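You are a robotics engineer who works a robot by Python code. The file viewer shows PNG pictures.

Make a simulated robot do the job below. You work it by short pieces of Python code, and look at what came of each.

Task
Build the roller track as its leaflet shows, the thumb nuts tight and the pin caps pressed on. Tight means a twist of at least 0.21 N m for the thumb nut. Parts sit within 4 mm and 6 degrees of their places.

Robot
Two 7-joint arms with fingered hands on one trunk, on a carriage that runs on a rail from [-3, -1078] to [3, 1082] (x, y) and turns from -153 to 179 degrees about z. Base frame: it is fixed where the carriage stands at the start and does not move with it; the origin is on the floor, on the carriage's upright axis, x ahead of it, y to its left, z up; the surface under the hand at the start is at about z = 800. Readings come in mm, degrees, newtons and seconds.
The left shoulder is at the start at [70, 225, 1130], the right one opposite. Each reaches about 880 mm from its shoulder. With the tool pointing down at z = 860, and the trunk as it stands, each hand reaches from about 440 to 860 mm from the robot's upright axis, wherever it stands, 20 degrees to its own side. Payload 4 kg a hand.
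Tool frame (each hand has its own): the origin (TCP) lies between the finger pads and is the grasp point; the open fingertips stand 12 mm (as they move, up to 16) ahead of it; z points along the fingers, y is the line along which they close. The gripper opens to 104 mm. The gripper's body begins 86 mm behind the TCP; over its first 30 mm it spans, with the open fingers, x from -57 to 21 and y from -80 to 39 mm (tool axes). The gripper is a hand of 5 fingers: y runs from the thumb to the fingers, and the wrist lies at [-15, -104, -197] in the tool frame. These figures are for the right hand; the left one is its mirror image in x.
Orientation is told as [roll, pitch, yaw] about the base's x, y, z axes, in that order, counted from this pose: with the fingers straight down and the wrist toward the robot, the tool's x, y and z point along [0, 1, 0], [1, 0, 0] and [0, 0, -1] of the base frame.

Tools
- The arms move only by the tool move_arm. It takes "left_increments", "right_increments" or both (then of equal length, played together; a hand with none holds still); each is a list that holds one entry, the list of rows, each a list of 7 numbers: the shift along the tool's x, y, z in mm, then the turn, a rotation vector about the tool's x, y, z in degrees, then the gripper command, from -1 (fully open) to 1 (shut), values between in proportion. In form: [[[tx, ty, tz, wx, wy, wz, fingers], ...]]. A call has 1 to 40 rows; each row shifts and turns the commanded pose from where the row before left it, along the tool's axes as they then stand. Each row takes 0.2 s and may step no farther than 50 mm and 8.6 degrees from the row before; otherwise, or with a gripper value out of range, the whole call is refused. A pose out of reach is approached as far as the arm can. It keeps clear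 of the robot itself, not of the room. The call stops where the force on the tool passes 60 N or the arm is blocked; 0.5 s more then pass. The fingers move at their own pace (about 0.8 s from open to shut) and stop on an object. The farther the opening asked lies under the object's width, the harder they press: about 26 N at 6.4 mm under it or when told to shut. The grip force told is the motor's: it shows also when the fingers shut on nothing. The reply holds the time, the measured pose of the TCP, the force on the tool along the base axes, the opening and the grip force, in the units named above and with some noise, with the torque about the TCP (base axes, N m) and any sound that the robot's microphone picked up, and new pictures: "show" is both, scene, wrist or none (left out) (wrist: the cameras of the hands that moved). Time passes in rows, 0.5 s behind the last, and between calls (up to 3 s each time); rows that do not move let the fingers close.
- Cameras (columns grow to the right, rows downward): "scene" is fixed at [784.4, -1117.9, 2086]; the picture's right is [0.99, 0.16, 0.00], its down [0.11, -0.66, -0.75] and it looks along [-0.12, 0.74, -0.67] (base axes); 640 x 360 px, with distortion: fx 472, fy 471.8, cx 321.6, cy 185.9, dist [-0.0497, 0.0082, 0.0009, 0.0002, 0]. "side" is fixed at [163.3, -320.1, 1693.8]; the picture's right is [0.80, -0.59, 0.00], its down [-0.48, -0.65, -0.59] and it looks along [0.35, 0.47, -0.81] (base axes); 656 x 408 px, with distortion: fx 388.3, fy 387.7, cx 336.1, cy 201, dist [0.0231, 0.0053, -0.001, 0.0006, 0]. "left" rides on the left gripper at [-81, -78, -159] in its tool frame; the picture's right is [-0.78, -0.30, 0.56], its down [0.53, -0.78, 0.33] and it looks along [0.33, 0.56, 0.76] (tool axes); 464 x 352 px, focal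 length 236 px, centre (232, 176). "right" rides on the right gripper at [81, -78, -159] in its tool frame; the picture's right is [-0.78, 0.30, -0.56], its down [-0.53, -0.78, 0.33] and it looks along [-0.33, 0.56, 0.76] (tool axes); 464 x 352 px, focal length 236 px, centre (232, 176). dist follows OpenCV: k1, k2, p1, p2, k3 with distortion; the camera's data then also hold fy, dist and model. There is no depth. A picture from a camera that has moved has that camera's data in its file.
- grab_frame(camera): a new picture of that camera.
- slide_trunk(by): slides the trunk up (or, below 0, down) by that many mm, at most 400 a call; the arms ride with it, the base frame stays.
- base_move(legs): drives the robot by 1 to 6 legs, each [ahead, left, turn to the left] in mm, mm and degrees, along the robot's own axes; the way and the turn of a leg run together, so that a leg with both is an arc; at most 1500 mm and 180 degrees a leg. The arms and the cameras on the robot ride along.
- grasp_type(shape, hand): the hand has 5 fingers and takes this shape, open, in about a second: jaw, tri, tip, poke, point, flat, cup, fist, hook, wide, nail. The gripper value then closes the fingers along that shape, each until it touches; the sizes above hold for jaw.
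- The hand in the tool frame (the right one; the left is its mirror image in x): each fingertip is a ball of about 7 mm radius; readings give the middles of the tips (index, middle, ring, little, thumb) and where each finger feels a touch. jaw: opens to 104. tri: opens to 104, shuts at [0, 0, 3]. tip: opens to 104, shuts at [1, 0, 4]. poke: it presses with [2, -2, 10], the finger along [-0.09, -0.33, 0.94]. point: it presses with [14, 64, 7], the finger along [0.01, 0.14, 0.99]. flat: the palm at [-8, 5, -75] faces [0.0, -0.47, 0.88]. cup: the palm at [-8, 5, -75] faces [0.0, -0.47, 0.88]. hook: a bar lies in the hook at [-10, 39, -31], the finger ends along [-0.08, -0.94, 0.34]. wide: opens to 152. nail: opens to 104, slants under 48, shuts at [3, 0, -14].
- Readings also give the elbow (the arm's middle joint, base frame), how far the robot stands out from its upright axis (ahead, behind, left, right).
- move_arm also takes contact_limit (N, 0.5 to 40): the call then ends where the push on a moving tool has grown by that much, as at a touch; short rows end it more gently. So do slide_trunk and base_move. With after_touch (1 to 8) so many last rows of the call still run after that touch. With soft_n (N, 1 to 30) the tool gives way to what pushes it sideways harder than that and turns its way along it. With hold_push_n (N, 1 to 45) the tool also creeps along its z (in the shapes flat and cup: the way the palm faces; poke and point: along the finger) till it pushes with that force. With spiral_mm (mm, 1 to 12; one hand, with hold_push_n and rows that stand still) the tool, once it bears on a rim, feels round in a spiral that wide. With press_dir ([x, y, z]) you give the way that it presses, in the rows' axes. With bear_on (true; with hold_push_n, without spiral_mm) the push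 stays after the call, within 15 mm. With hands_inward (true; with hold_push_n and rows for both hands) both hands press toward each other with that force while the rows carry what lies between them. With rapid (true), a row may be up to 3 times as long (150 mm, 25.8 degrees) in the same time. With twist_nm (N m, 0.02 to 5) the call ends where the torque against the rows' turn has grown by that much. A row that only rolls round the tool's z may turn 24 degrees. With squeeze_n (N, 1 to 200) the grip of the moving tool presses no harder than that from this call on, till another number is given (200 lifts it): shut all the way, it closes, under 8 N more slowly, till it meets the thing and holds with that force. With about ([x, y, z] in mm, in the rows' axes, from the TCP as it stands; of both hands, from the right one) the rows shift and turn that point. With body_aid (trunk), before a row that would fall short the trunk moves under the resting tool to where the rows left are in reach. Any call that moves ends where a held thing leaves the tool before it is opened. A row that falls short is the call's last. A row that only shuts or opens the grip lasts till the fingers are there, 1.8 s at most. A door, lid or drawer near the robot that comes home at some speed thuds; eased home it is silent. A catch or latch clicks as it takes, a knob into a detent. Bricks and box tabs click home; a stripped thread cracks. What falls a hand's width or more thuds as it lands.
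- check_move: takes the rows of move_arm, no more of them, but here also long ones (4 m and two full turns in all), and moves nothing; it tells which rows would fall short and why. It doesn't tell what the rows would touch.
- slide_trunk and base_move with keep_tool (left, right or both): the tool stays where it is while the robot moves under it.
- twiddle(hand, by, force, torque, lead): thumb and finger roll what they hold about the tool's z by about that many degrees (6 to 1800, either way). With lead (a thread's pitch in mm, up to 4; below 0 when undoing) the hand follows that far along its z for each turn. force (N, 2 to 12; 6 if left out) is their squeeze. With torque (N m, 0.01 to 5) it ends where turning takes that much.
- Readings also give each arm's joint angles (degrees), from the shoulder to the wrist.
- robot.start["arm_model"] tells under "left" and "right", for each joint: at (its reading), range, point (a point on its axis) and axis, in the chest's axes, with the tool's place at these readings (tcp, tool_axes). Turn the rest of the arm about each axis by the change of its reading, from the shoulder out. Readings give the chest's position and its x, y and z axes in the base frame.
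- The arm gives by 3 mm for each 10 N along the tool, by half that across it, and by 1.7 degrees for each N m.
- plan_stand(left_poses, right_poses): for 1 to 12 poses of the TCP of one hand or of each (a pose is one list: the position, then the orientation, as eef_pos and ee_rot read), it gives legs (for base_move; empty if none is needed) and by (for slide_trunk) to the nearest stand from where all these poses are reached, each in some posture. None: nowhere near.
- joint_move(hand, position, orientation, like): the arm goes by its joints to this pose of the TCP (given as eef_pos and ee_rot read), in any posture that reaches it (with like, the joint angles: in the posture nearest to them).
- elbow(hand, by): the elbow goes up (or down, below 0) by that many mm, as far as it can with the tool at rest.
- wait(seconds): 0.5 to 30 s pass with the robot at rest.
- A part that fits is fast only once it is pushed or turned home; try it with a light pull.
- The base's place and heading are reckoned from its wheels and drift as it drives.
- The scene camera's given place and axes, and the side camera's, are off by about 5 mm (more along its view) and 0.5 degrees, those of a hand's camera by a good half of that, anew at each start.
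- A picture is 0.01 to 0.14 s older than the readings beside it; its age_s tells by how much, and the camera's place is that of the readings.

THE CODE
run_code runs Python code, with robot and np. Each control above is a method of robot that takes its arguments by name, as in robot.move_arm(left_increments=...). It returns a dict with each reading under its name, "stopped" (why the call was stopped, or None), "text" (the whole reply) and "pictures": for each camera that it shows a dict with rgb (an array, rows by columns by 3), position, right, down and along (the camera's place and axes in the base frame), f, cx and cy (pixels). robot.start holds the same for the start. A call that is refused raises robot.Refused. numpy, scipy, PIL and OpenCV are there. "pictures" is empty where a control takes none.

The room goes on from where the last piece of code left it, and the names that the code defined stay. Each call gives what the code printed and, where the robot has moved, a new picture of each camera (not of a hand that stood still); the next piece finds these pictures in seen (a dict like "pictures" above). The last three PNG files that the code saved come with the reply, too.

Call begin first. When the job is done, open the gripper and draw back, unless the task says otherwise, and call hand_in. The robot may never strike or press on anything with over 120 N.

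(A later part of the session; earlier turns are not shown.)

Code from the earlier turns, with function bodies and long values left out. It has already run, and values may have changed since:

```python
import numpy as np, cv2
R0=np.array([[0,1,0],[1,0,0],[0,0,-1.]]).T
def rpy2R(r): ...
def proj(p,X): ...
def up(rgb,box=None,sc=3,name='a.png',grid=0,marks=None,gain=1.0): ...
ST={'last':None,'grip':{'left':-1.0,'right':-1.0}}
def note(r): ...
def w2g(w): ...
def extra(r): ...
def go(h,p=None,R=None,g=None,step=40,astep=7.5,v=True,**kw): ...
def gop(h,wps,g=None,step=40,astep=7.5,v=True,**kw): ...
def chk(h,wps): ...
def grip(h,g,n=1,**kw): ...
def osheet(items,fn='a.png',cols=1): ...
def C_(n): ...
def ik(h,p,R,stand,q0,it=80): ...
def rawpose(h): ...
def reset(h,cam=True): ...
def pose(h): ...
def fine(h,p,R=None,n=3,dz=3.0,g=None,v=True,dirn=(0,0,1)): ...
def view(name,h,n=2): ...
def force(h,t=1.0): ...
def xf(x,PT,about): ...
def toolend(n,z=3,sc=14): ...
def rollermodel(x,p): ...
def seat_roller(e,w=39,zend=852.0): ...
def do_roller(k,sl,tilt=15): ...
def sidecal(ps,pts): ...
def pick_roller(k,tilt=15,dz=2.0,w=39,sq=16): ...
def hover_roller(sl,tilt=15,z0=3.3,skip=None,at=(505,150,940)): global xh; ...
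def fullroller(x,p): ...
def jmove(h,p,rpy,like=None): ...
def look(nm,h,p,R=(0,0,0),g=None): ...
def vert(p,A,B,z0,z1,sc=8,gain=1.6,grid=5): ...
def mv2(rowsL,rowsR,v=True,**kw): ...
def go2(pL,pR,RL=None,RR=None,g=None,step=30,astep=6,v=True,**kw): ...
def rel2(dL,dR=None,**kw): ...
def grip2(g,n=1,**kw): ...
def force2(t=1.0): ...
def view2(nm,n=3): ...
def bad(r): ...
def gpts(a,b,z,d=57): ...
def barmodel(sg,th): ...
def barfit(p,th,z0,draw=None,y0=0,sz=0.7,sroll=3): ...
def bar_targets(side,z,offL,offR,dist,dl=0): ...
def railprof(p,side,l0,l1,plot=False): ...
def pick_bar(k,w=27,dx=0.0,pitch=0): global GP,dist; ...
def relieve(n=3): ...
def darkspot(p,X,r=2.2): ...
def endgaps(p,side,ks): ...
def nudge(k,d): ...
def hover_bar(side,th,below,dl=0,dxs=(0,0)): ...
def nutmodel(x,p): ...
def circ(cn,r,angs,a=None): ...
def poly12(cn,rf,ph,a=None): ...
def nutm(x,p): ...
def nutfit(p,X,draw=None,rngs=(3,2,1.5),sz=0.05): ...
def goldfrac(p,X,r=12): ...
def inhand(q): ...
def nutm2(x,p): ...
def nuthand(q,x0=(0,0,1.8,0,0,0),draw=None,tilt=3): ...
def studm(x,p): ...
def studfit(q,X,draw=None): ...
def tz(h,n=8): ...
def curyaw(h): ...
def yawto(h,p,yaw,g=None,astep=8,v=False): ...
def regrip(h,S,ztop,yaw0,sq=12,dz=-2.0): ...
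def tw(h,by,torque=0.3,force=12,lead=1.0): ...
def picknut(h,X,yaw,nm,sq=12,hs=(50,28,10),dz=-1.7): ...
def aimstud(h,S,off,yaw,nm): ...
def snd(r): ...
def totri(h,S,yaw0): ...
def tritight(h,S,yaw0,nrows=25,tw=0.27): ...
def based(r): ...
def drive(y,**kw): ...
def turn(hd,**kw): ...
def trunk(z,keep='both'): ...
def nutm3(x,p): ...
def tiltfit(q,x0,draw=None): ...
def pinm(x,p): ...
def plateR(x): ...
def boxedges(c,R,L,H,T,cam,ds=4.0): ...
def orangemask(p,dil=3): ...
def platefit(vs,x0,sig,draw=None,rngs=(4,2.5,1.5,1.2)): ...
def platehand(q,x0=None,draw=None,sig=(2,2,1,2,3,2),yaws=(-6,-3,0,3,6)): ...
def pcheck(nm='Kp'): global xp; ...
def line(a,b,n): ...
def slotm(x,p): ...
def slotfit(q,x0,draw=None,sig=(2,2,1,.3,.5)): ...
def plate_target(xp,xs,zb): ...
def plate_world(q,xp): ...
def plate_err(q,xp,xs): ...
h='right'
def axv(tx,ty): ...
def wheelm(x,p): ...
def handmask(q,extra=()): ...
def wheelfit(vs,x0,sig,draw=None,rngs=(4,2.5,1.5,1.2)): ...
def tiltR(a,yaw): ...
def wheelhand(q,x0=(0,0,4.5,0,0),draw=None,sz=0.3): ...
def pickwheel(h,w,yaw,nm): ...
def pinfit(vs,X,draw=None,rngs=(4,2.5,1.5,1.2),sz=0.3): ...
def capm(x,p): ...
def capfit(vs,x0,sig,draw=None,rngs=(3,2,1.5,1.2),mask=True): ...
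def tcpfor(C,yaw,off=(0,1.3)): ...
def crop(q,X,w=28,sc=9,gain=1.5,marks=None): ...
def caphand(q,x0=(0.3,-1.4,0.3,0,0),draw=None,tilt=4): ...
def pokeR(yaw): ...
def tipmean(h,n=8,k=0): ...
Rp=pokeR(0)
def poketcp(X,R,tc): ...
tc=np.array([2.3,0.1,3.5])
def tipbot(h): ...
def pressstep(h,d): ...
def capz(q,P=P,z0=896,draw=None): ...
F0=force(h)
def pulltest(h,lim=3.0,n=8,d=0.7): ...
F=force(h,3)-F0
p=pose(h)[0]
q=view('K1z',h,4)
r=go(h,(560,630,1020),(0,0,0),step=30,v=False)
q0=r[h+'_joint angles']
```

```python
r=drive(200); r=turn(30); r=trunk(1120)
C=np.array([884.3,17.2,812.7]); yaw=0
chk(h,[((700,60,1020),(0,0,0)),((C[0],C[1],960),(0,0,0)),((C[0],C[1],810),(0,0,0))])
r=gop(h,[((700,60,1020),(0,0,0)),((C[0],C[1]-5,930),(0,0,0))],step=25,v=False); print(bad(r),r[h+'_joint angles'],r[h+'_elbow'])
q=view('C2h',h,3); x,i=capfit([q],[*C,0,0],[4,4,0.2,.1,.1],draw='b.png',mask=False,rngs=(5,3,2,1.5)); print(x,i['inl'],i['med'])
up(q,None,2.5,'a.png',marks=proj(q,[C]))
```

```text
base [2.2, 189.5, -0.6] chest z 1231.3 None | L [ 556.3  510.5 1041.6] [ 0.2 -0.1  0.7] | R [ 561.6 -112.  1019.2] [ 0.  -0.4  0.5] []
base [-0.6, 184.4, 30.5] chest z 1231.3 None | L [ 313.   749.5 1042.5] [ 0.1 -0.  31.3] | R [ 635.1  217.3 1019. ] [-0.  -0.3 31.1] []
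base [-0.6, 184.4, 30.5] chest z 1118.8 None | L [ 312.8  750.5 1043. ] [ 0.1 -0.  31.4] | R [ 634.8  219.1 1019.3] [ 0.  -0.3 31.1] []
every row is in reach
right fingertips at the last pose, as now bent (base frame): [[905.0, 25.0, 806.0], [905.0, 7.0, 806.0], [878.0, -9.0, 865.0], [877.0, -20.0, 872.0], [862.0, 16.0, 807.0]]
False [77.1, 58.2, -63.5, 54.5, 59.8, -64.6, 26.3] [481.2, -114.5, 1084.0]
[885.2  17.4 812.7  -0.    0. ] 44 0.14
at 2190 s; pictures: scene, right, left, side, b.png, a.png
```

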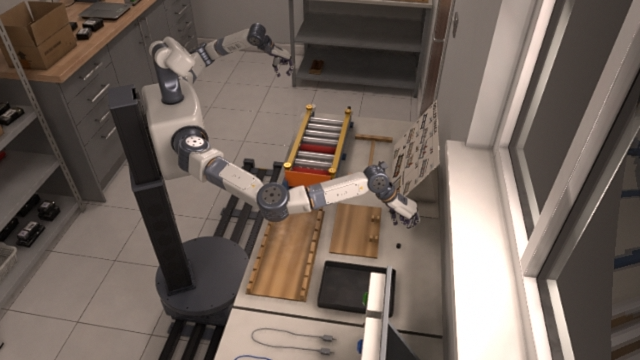

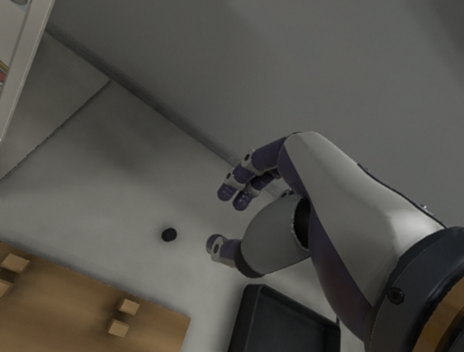

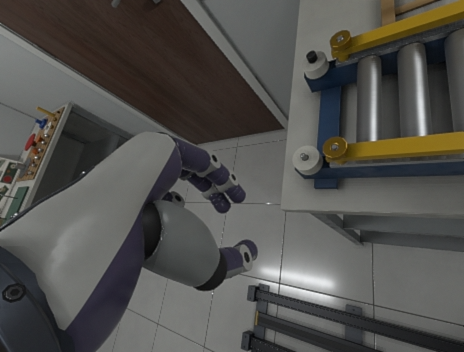

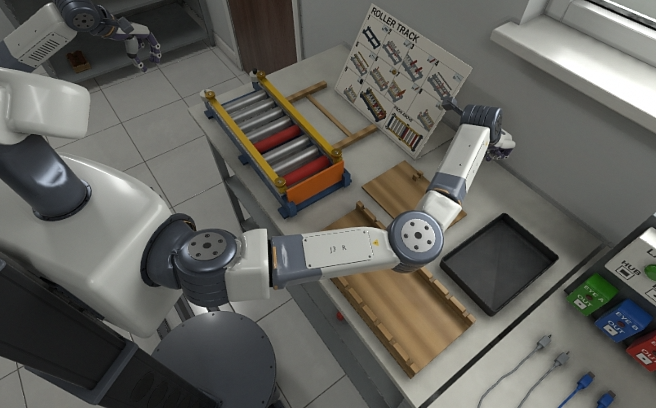

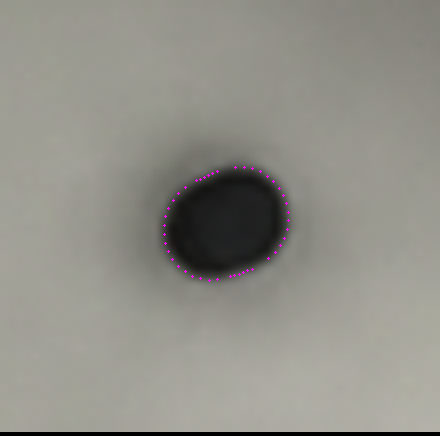

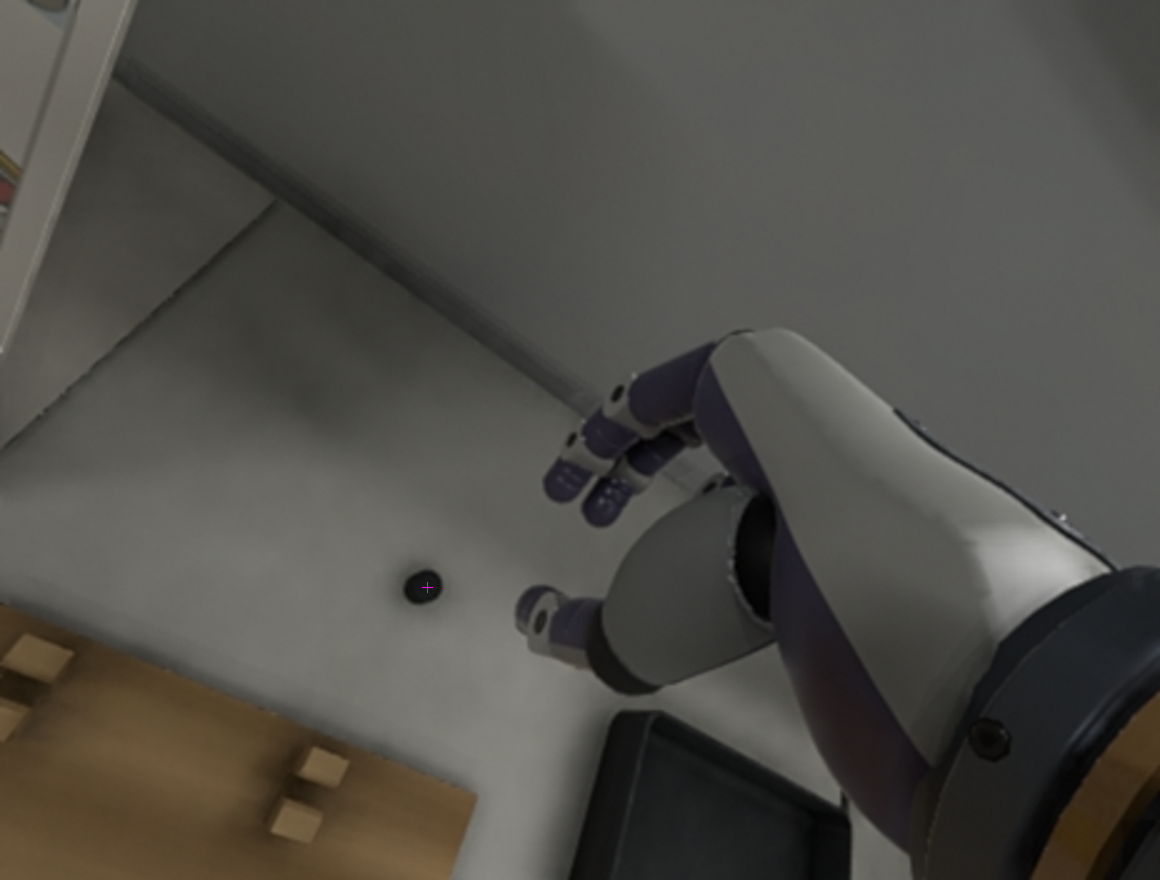

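```python
C=np.array([885.0,17.4,812.7]); ok=True
for hz in(70,42,22):
    r=go(h,(C[0],C[1],C[2]+hz),(0,0,yaw),step=8,contact_limit=3,v=False)
    if bad(r): print('!!',r['stopped'],extra(r)); ok=False; break
    q=view('C2_%d'%hz,h,4); x,i=capfit([q],[*C,0,0],[3,3,0.2,.1,.1],draw='b.png',mask=False); print(hz,x,i['inl'],i['med'],pose(h)[0])
    if i['inl']>30 and np.linalg.norm(x[:2]-C[:2])<4: C[:2]=0.4*C[:2]+0.6*x[:2]
print(C)
up(q,None,2.5,'a.png',marks=proj(q,[C])); crop(q,C-[0,0,6],w=22,sc=14,gain=3).save('c.png')
```

```text
70 [884.4  17.7 812.7  -0.    0. ] 44 0.14 [885.4  17.8 883.1]
42 [884.5  17.4 812.7  -0.   -0. ] 44 0.07 [885.4  17.3 854.4]
22 [884.5  18.  812.7  -0.    0. ] 44 0.08 [884.9  17.4 835.1]
[884.5  17.8 812.7]
at 2197 s; pictures: scene, right, side, b.png, a.png, c.png
```

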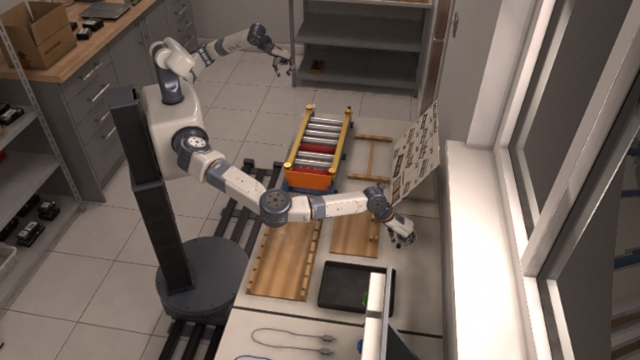

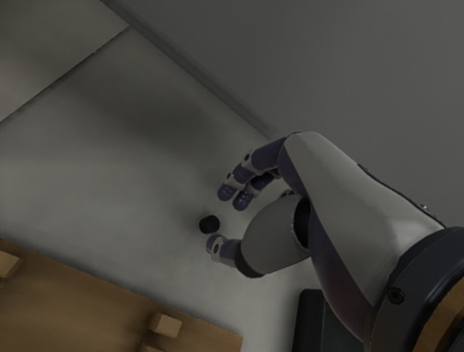

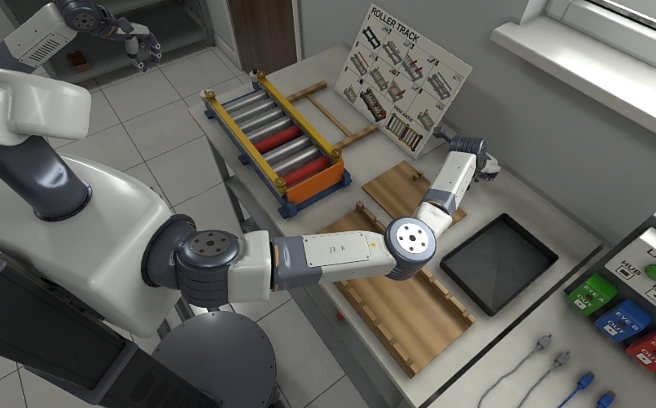

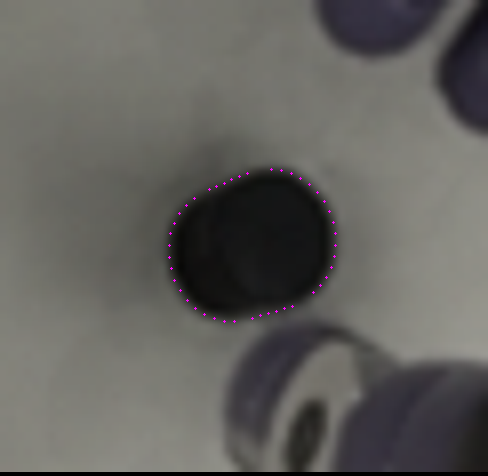

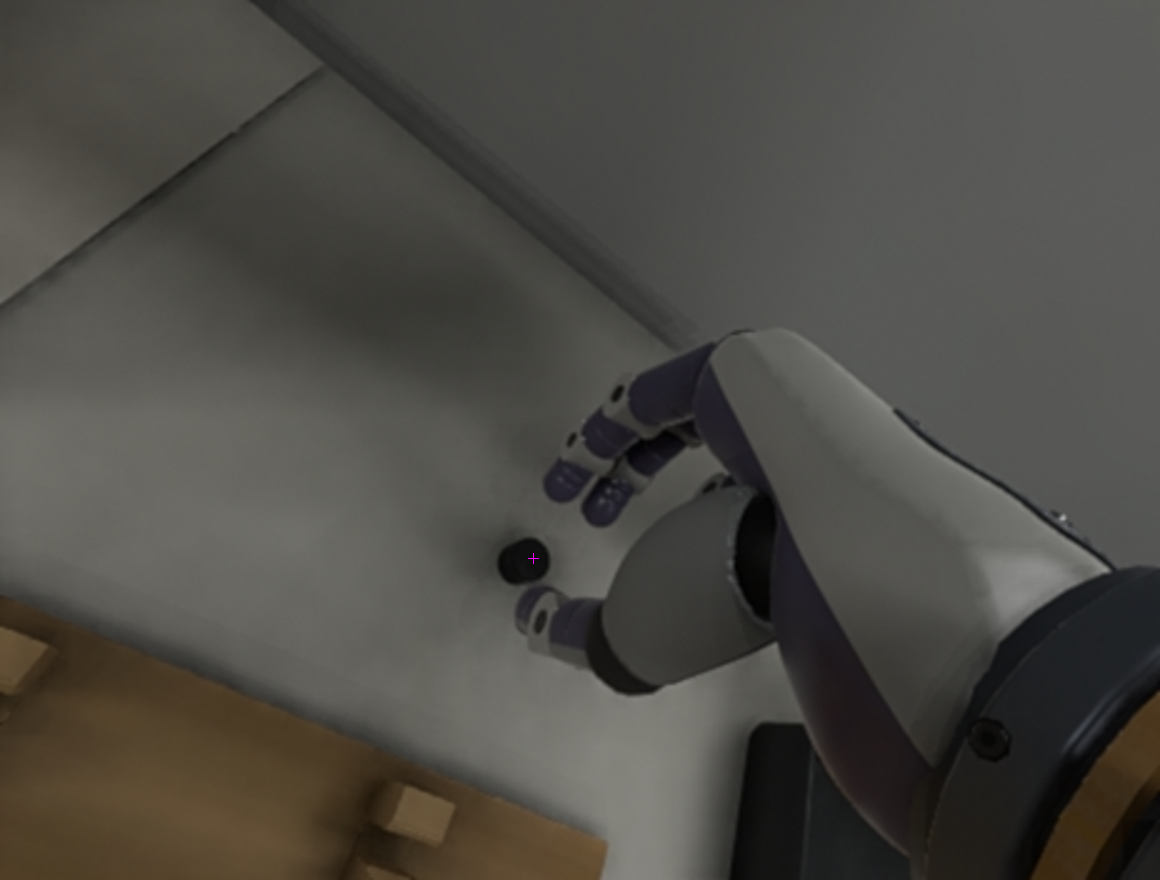

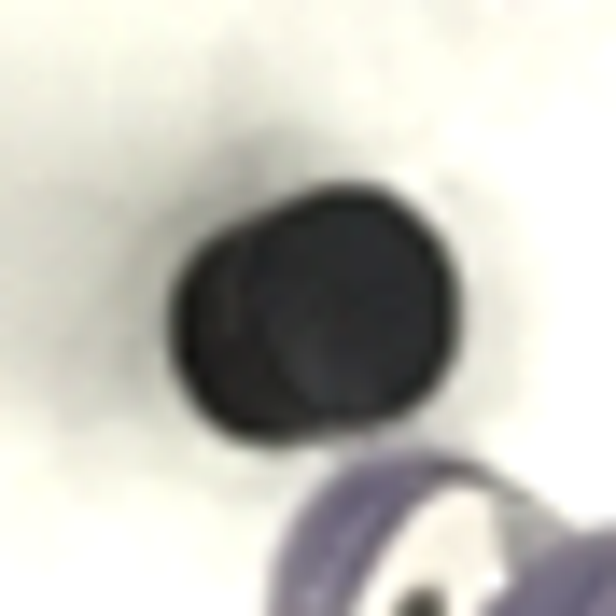

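```python
p=tcpfor(C,yaw,(-0.8,0.6))
r=go(h,(p[0],p[1],818),(0,0,yaw),step=4,contact_limit=2.5,v=False); print(bad(r),pose(h)[0])
if not bad(r):
    r=go(h,(p[0],p[1],812.4),(0,0,yaw),step=1.5,contact_limit=2.0,v=False); print(bad(r),pose(h)[0],r['stopped'])
q=view('C2a',h,3)
x,i=capfit([inhand(q)],[0.6,-0.8,0.3,0,0],[3,3,0.5,.1,.1],mask=False); print('in hand',x,i['inl'],i['med']); print(force(h))
if i['inl']>35 and np.linalg.norm(x[:2]-[0.6,-0.8])<2.0 and not bad(r):
    r=grip(h,w2g(20),1,v=False); r=grip(h,1,2,squeeze_n=6); 
    p0=pose(h)[0]
    if sum(t is not None for t in r.get(h+'_touch') or [])>=3:
        r=go(h,(p0[0],p0[1],835),(0,0,yaw),step=6,v=False); print(bad(r),r[h+'_width'],r.get(h+'_touch'))
        r=go(h,(p0[0],p0[1],885),(0,0,yaw),step=12,v=False); print(bad(r),r[h+'_width'],r.get(h+'_touch'),r[h+'_grasp_force'])
    q=view('C2c',h,5); x,i=caphand(q,draw='b.png'); print(x,i['inl'],i['med'])
up(q,(195,185,255,250),10,'a.png',gain=1.8)
```

```text
False [884.1  18.4 817.6]
False [884.3  18.7 812.5] None
in hand [ 0.6 -1.2  0.3  0.   0. ] 44 0.05
[-0.2 -0.  -0.1]
t=2203.5 right pos=[885.0, 18.7, 813.5] rot=[0.1, -0.1, -0.2] F=[0.0, 0.8, 0.9] T=[-0.02, 0.0, -0.01] w=8.8 gf=4.2 stop=None est [884.3  18.7 812.5] left_mean force: [0.16, 0.06, -0.03] | right_mean force: [-0.1, 0.03, 0.24] | right_touch: [[5.1, 4.3, 4.3], [-6.2, 5.4, 4.2], -, -, [-0.7, -9.8, 2.6]]
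False 9.8 [[4.9, 5.1, 4.5], [-5.7, 6.0, 4.5], None, None, [0.0, -8.2, 2.5]]
False 9.2 [[5.1, 4.9, 3.6], [-5.7, 5.8, 3.7], None, None, [0.7, -8.8, 3.5]] 5.7
[-0.2 -1.1  0.3  1.1  1. ] 15 0.05
at 2207 s; pictures: scene, right, side, b.png, a.png
```

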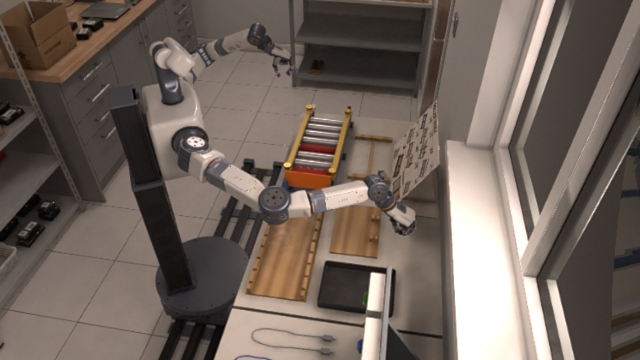

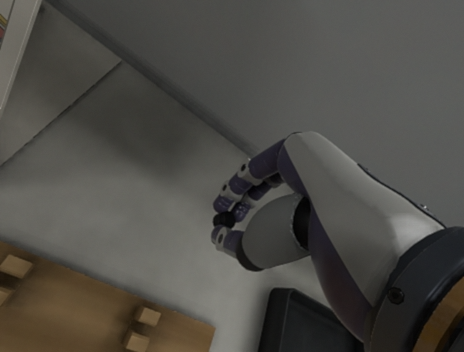

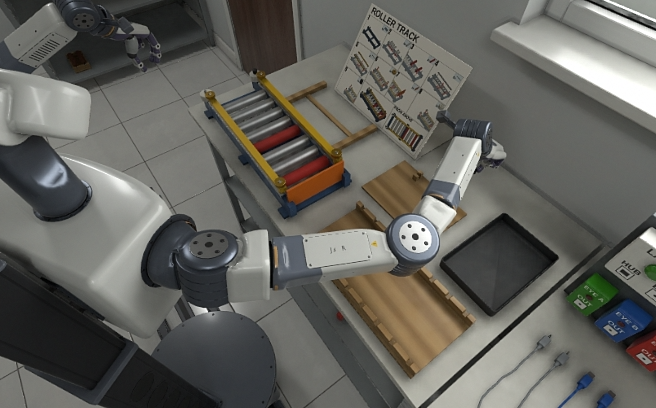

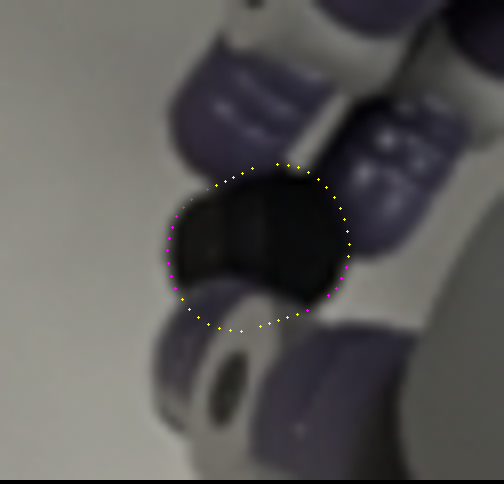

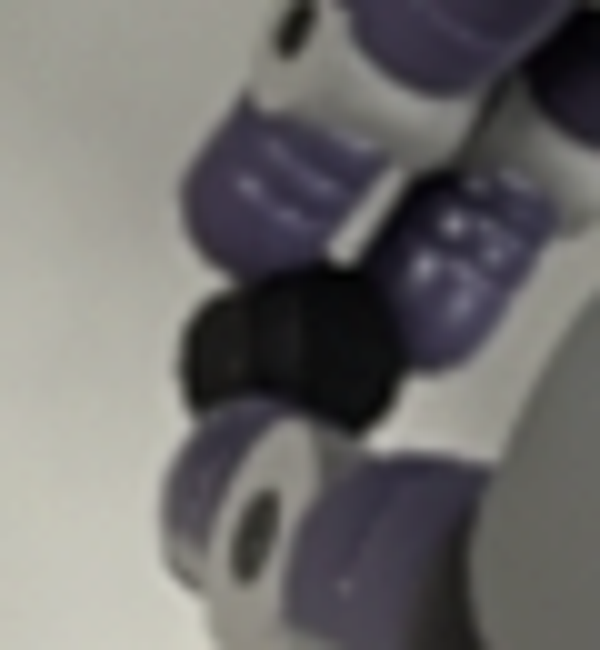

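```python
r=gop(h,[((860,15,960),(0,0,0)),((700,60,1020),(0,0,0)),((635,219,1020),(0,0,30))],step=20,astep=6,v=False); print(bad(r),r[h+'_width'],r.get(h+'_touch'))
r=trunk(1260); r=turn(0); r=drive(930); print(r[h+'_width'],r.get(h+'_touch'))
P=np.array([438.1,755.2,892.5])
chk(h,[((P[0],P[1],1000),(0,0,0)),((P[0],P[1],890),(0,0,0))])
chk(h,[((P[0],P[1],960),(0,0,0)),((P[0],P[1],950),Rp),((P[0],P[1],870),Rp)])
```

```text
False 7.7 [[5.7, 5.6, 3.4], [-5.5, 5.7, 4.0], None, None, [-0.6, -8.2, 3.4]]
base [-0.6, 184.4, 30.5] chest z 1258.6 None | L [ 312.8  749.8 1041.4] [ 0.1  0.1 31.4] | R [ 635.8  218.3 1019. ] [ 0.2  0.1 29.8] []
base [3.6, 188.1, -0.3] chest z 1258.5 None | L [ 556.8  509.2 1042.2] [ 0.1 -0.1  0.5] | R [ 562.3 -110.7 1020.3] [ 0.2  0.2 -1.1] []
base [5.1, 921.2, -0.5] chest z 1258.4 None | L [ 558.2 1245.9 1041.1] [ 0.1 -0.   0.4] | R [ 564.   624.6 1020. ] [ 0.2  0.1 -1.1] []
7.8 [[6.0, 6.0, 4.4], [-5.7, 7.0, 4.4], None, None, [0.0, -7.0, 2.9]]
every row is in reach
right fingertips at the last pose, as now bent (base frame): [[447.0, 763.0, 886.0], [447.0, 746.0, 886.0], [433.0, 730.0, 955.0], [432.0, 718.0, 960.0], [425.0, 755.0, 887.0]]
every row is in reach
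right fingertips at the last pose, as now bent (base frame): [[447.0, 763.0, 870.0], [448.0, 746.0, 869.0], [412.0, 724.0, 927.0], [410.0, 712.0, 931.0], [426.0, 756.0, 863.0]]
at 2222 s; pictures: scene, right, left, side
```

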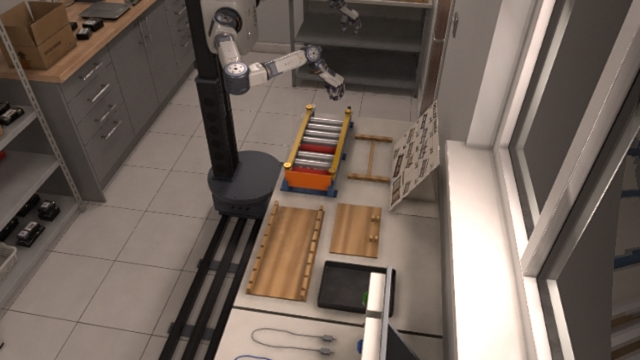

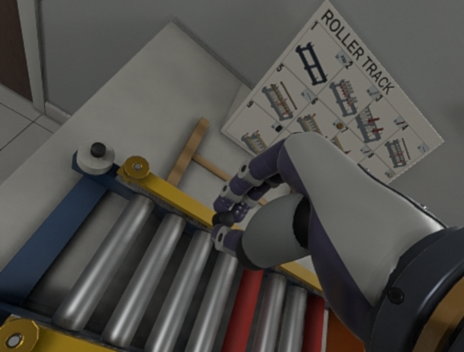

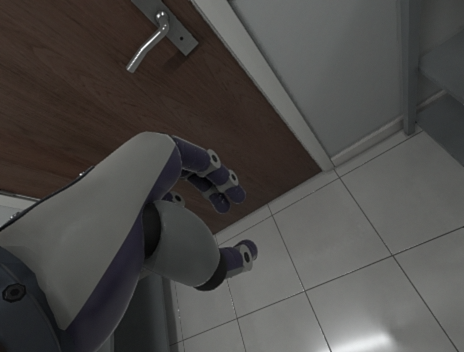

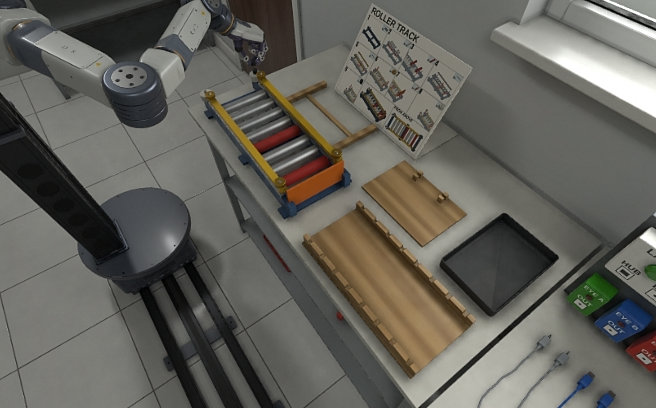

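```python
r=gop(h,[((P[0]+10,P[1]-5,1010),(0,0,0)),((P[0]+10,P[1]-5,960),(0,0,0))],step=15,v=False); print(bad(r),r[h+'_width'],r.get(h+'_touch'))
q=view('K2h',h,3)
x,i=wheelfit([q],[P[0],P[1],880.3,0,0],[4,4,0.2,.2,.2],rngs=(6,4,2.5,1.5,1.2)); print(x,i['inl'],i['med'])
P[:2]=x[:2]; V=[]
for k,(dx,dy,z) in enumerate([(8,0,935),(10,-3,922),(0,-2,922),(2,3,926)]):
    r=go(h,(P[0]+dx,P[1]+dy,z),(0,0,0),step=6,contact_limit=3,v=False)
    if bad(r): print('!!',r['stopped'],extra(r)); break
    q=view('K2_%d'%k,h,4); V.append(q)
    x,i=wheelfit([q],[P[0],P[1],880.3,0,0],[3,3,0.2,.2,.2]); xc,ic=caphand(q,x0=(0,-1.2,0.3,0,0),draw='b.png'); print(k,'wheel',x,i['inl'],i['med'],'cap',xc,ic['inl'])
x,i=wheelfit(V,[P[0],P[1],880.3,0,0],[3,3,0.2,.2,.2]); print(x); P[:2]=x[:2]
osheet([crop(q,[P[0],P[1],886],marks=[P,[P[0],P[1],880.3]]) for q in V],'a.png',2)
```

```text
False 9.7 [[6.1, 6.3, 3.1], [-5.1, 7.0, 4.6], None, None, [-0.1, -6.6, 3.0]]
[438.3 754.6 880.4   0.   -0. ] 75 0.18
0 wheel [437.8 755.  880.3   0.   -0. ] 70 0.19 cap [ 0.   0.   0.3 -0.3 -1.5] 10
1 wheel [438.6 755.4 880.3   0.   -0. ] 68 0.25 cap [ 0.1  0.1  0.3 -0.2 -1.2] 11
2 wheel [437.8 754.6 880.3   0.   -0. ] 63 0.23 cap [ 0.   0.2  0.3  0.  -0.5] 11
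3 wheel [437.6 754.6 880.3   0.   -0. ] 60 0.18 cap [ 0.2  0.1  0.3 -0.2 -0.9] 11
[437.8 754.8 880.4   0.    0. ]
at 2232 s; pictures: scene, right, side, b.png, a.png
```

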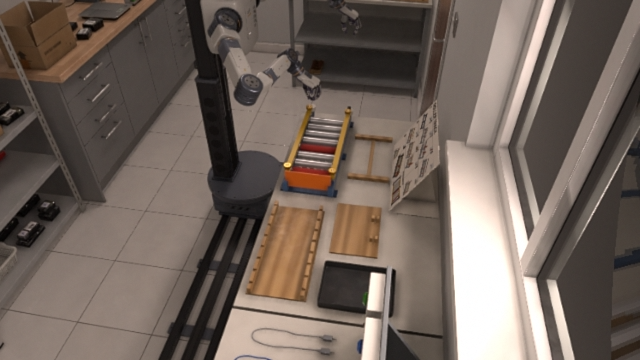

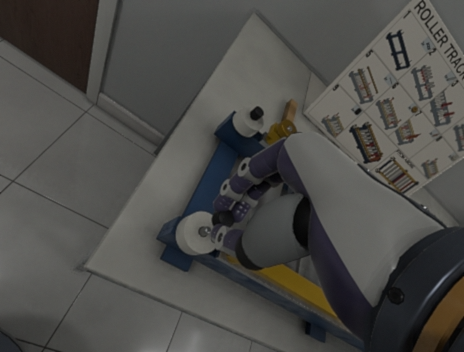

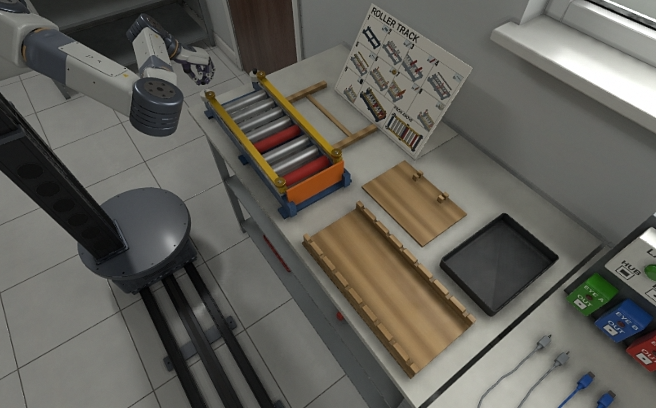

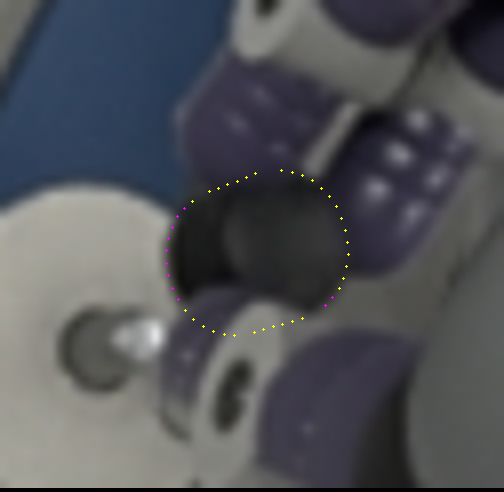

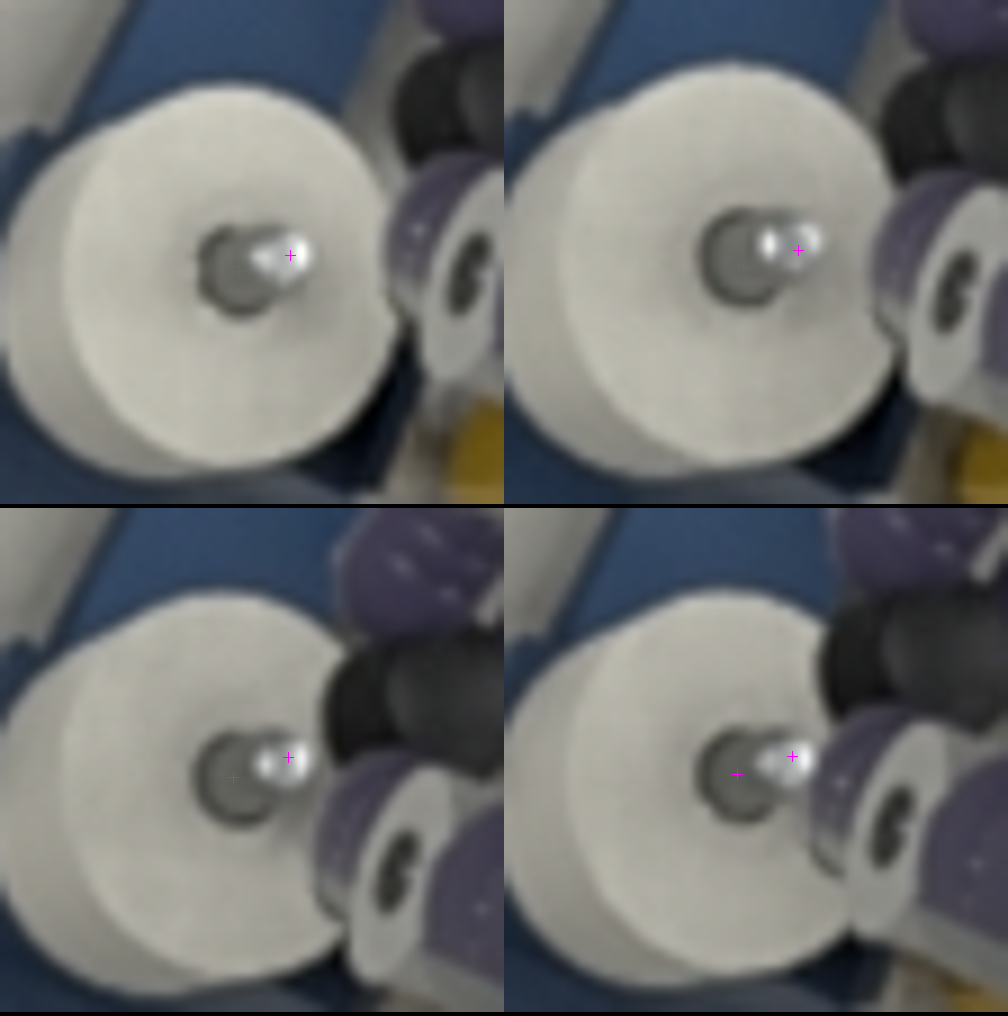

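```python
P[:2]=[437.9,754.8]; off=np.array([0.1,0.2])
T=np.r_[P[:2]-off,908]
r=go(h,(T[0],T[1],918),(0,0,0),step=5,contact_limit=3,v=False); print(bad(r))
r=fine(h,T,(0,0,0))
q=view('K2a',h,4)
xw,i=wheelfit([q],[P[0],P[1],880.3,0,0],[2,2,0.1,.2,.2],draw='b.png'); xc,ic=caphand(q,x0=(0,0,0.3,0,0)); xc2,ic2=capfit([inhand(q)],[0,0,0.3,0,0],[2,2,.3,4,4])
print('wheel',xw,i['inl'],i['med'],'cap',xc,ic['inl'],xc2,ic2['inl'],'tcp',q['tcp'],q['rot'],'cap world',q['tcp']+(rpy2R(q['rot'])@R0.T)@(xc[:3]-12.2*axv(xc[3],xc[4])))
up(q,(185,185,255,255),10,'a.png',gain=1.6)
```

```text
False
fine right est [437.8 754.6 908. ] [0.06, 0.02, -0.01] F [0.2, 0.0, -0.3] w 7.1
wheel [437.6 755.8 880.3   0.    0. ] 55 0.21 cap [-0.3  0.7  0.3  0.1 -0.7] 11 [-0.2  0.8  0.3  0.5 -0.7] 13 tcp [437.8 754.6 908. ] [ 0.1  0.  -0. ] cap world [437.5 755.5 896.1]
at 2236 s; pictures: scene, right, side, b.png, a.png
```

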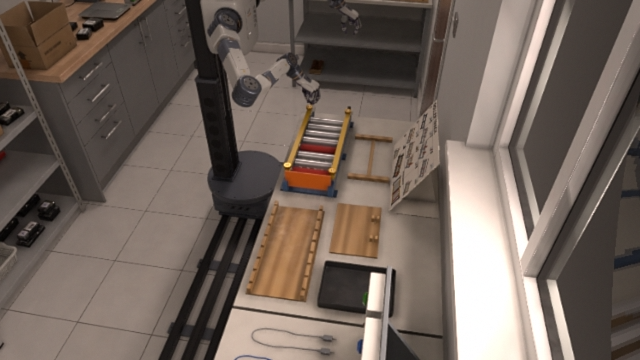

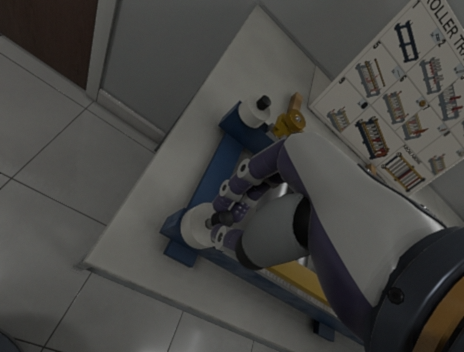

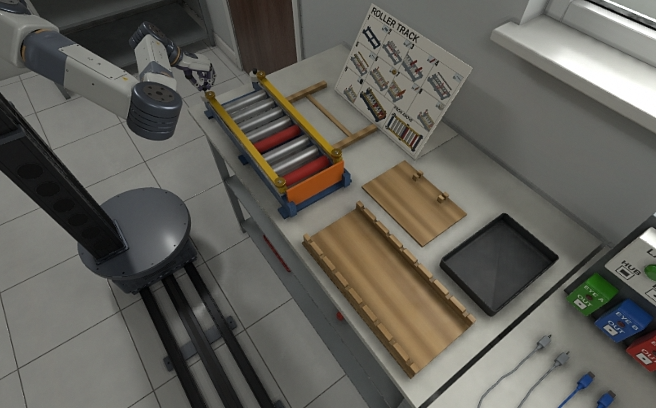

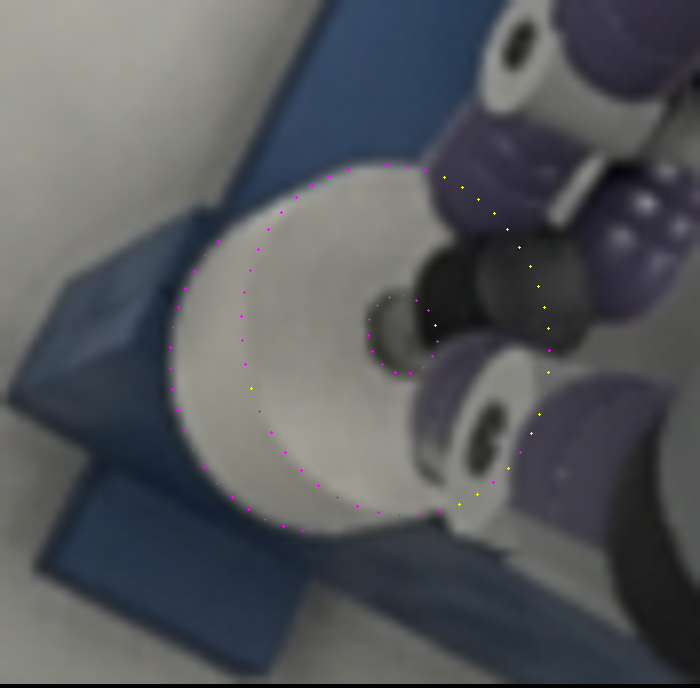

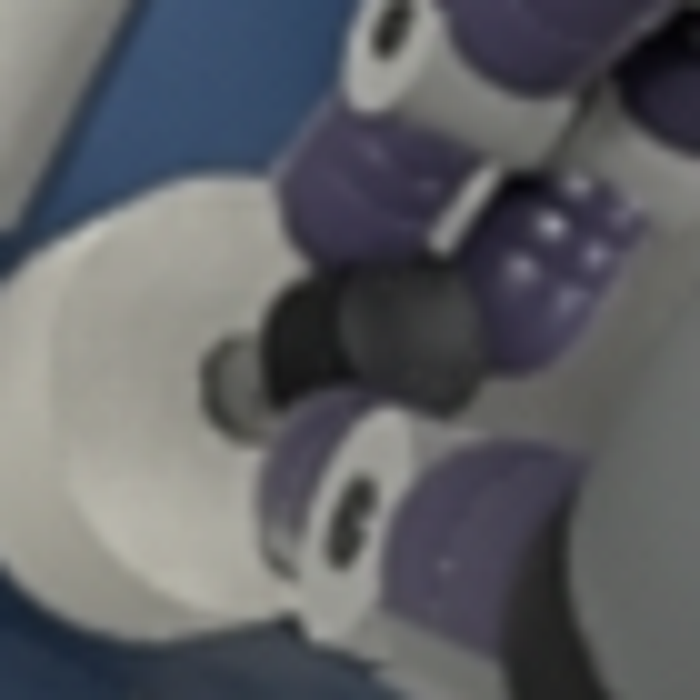

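```python
F0=force(h); print(F0); p=pose(h)[0]
r=go(h,(p[0],p[1],893.0),(0,0,0),step=0.8,contact_limit=2.0,v=False); print(bool(r['stopped']),snd(r),pose(h)[0],r.get(h+'_touch')); print(force(h)-F0)
q=view('K2b',h,4); xc,ic=caphand(q,x0=(0,0.6,0.3,0,0),draw='b.png'); print('cap',xc,ic['inl'],q['tcp'])
up(q,(185,185,255,255),10,'a.png',gain=1.6)
```

```text
[0.2 0.1 0. ]
True [] [437.3 754.7 896. ] [[6.2, 5.9, 3.5], [-6.0, 6.2, 2.9], None, None, [0.2, -7.0, 2.2]]
[0.  0.1 0.9]
cap [ 0.4 -0.   0.3 -0.1 -0.5] 11 [437.3 754.7 896. ]
at 2242 s; pictures: scene, right, side, b.png, a.png
```

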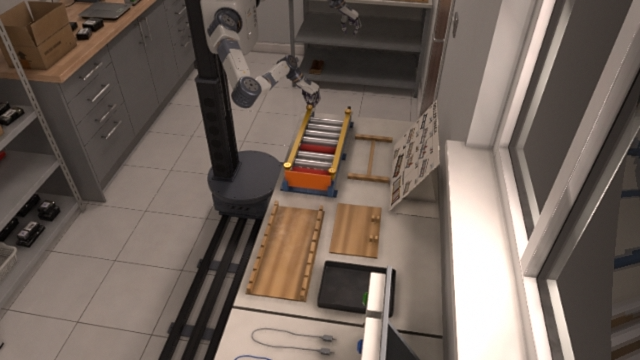

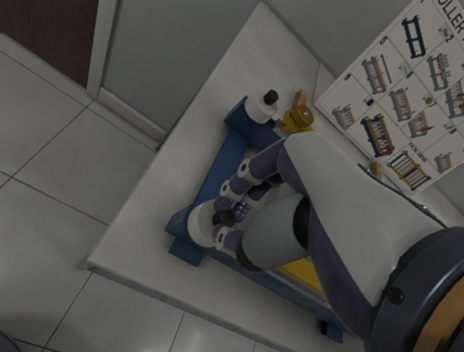

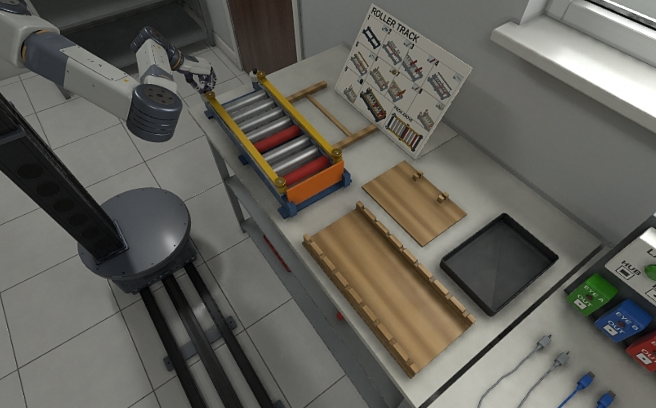

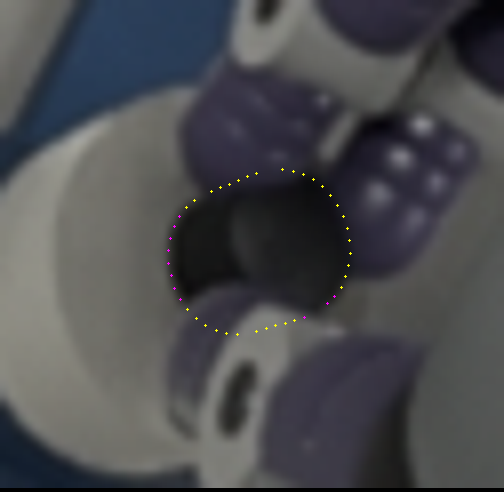

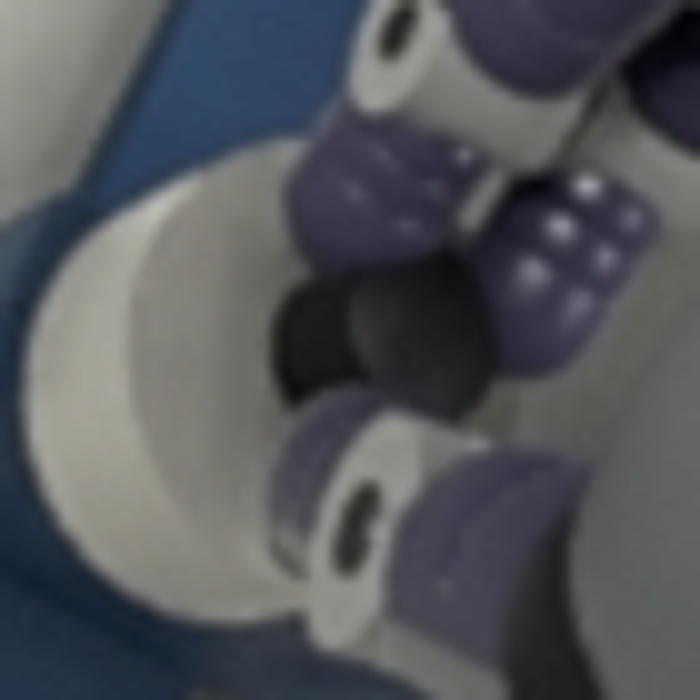

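```python
tot,F=pulltest(h,lim=3.0,n=6)
print(force(h,2)-F0)
reset(h); p=pose(h)[0]
r=go(h,(p[0],p[1],894.0),(0,0,0),step=0.8,contact_limit=2.0,v=False); print(bool(r['stopped']),snd(r),pose(h)[0],r.get(h+'_touch')); print(force(h)-F0)
```

```text
0.7 [438.  754.6 896. ] [-0.5  0.9  0.1] 9.3 []
1.4 [438.  754.6 896. ] [-0.4  1.4 -0.3] 9.3 []
2.1 [437.8 754.4 897. ] [-0.4  1.8 -1.2] 9.2 []
2.8 [438.3 755.5 897.8] [-1.1  1.6 -0.9] 8.6 []
3.5 [438.3 755.1 898. ] [-0.7  0.9 -1. ] 8.6 []
4.2 [438.3 755.2 897.9] [-0.5  0.5 -0.8] 8.6 []
[-0.8  0.6 -0.2]
True [] [437.8 754.6 895.9] [[6.1, 6.2, 3.5], [-5.2, 6.0, 3.7], None, None, [-0.3, -7.0, 2.4]]
[-0.1  0.   1.1]
at 2254 s; pictures: scene, side
```

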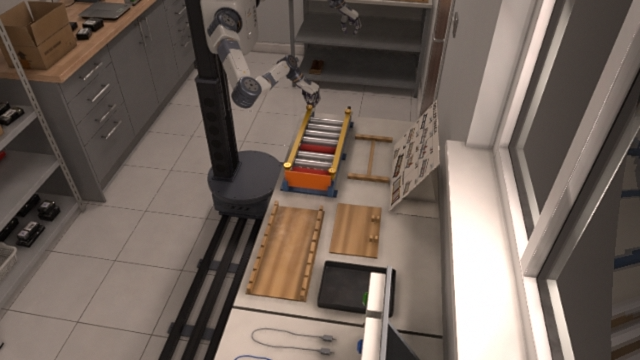

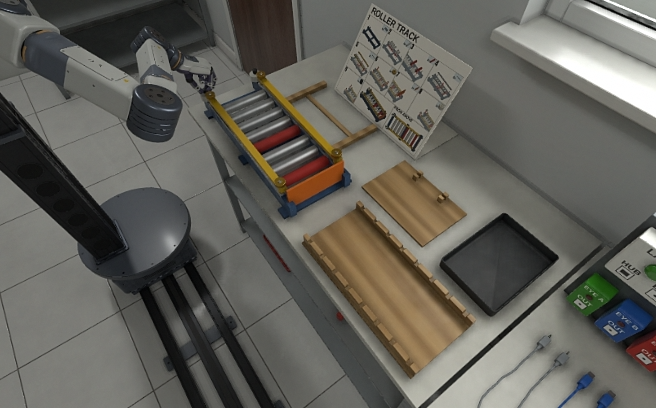

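```python
r=grip(h,w2g(16),2,v=False); r=grip(h,w2g(28),2,v=False); print(r[h+'_width'],r.get(h+'_touch'))
p=pose(h)[0]; r=go(h,(p[0],p[1],918),(0,0,0),step=4,contact_limit=3,v=False); print(bad(r))
q=view('K2c',h,4); print(capz(q,P,z0=897))
r=go(h,(P[0],P[1],965),(0,0,0),step=10,v=False)
r=note(robot.grasp_type(shape='poke',hand=h)); reset(h); ST['grip'][h]=-1
Ct=np.array([437.9,755.0,897.0])
chk(h,[(poketcp(Ct+[0,0,45],Rp,tc),Rp),(poketcp(Ct-[0,0,40],Rp,tc),Rp)])
r=go(h,poketcp(Ct+[0,0,45],Rp,tc),Rp,step=10,astep=4,v=False); print(bad(r))
r=go(h,poketcp(Ct+[0,0,14],Rp,tc),Rp,step=6,contact_limit=3,v=False); print(bad(r),r[h+'_joint angles'],r[h+'_elbow'])
q=view('K2q',h,4); xc,ic=capfit([q],[*Ct,0,0],[2,2,.05,.1,.1],draw='b.png'); print(xc,ic['inl'],capz(q,P,z0=897))
tw_=q['tcp']+rpy2R(q['rot'])@tc
up(q,(165,165,285,285),8,'a.png',gain=1.6,marks=proj(q,[tw_,Ct]))
```

```text
28.1 None
False
(array([437.9, 755.4]), 49, np.float64(895.6), 44, 0.06)
every row is in reach
right fingertips at the last pose, as now bent (base frame): [[443.0, 755.0, 865.0], [420.0, 740.0, 904.0], [414.0, 723.0, 911.0], [411.0, 710.0, 913.0], [425.0, 761.0, 903.0]]
False
False [41.0, 59.4, -83.0, 137.2, -9.3, -73.3, 92.0] [195.4, 414.4, 1119.3]
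[436.1 756.  897.   -0.   -0. ] 44 (array([437. , 755.4]), 53, np.float64(895.7), 44, 0.14)
at 2265 s; pictures: scene, right, side, b.png, a.png
```

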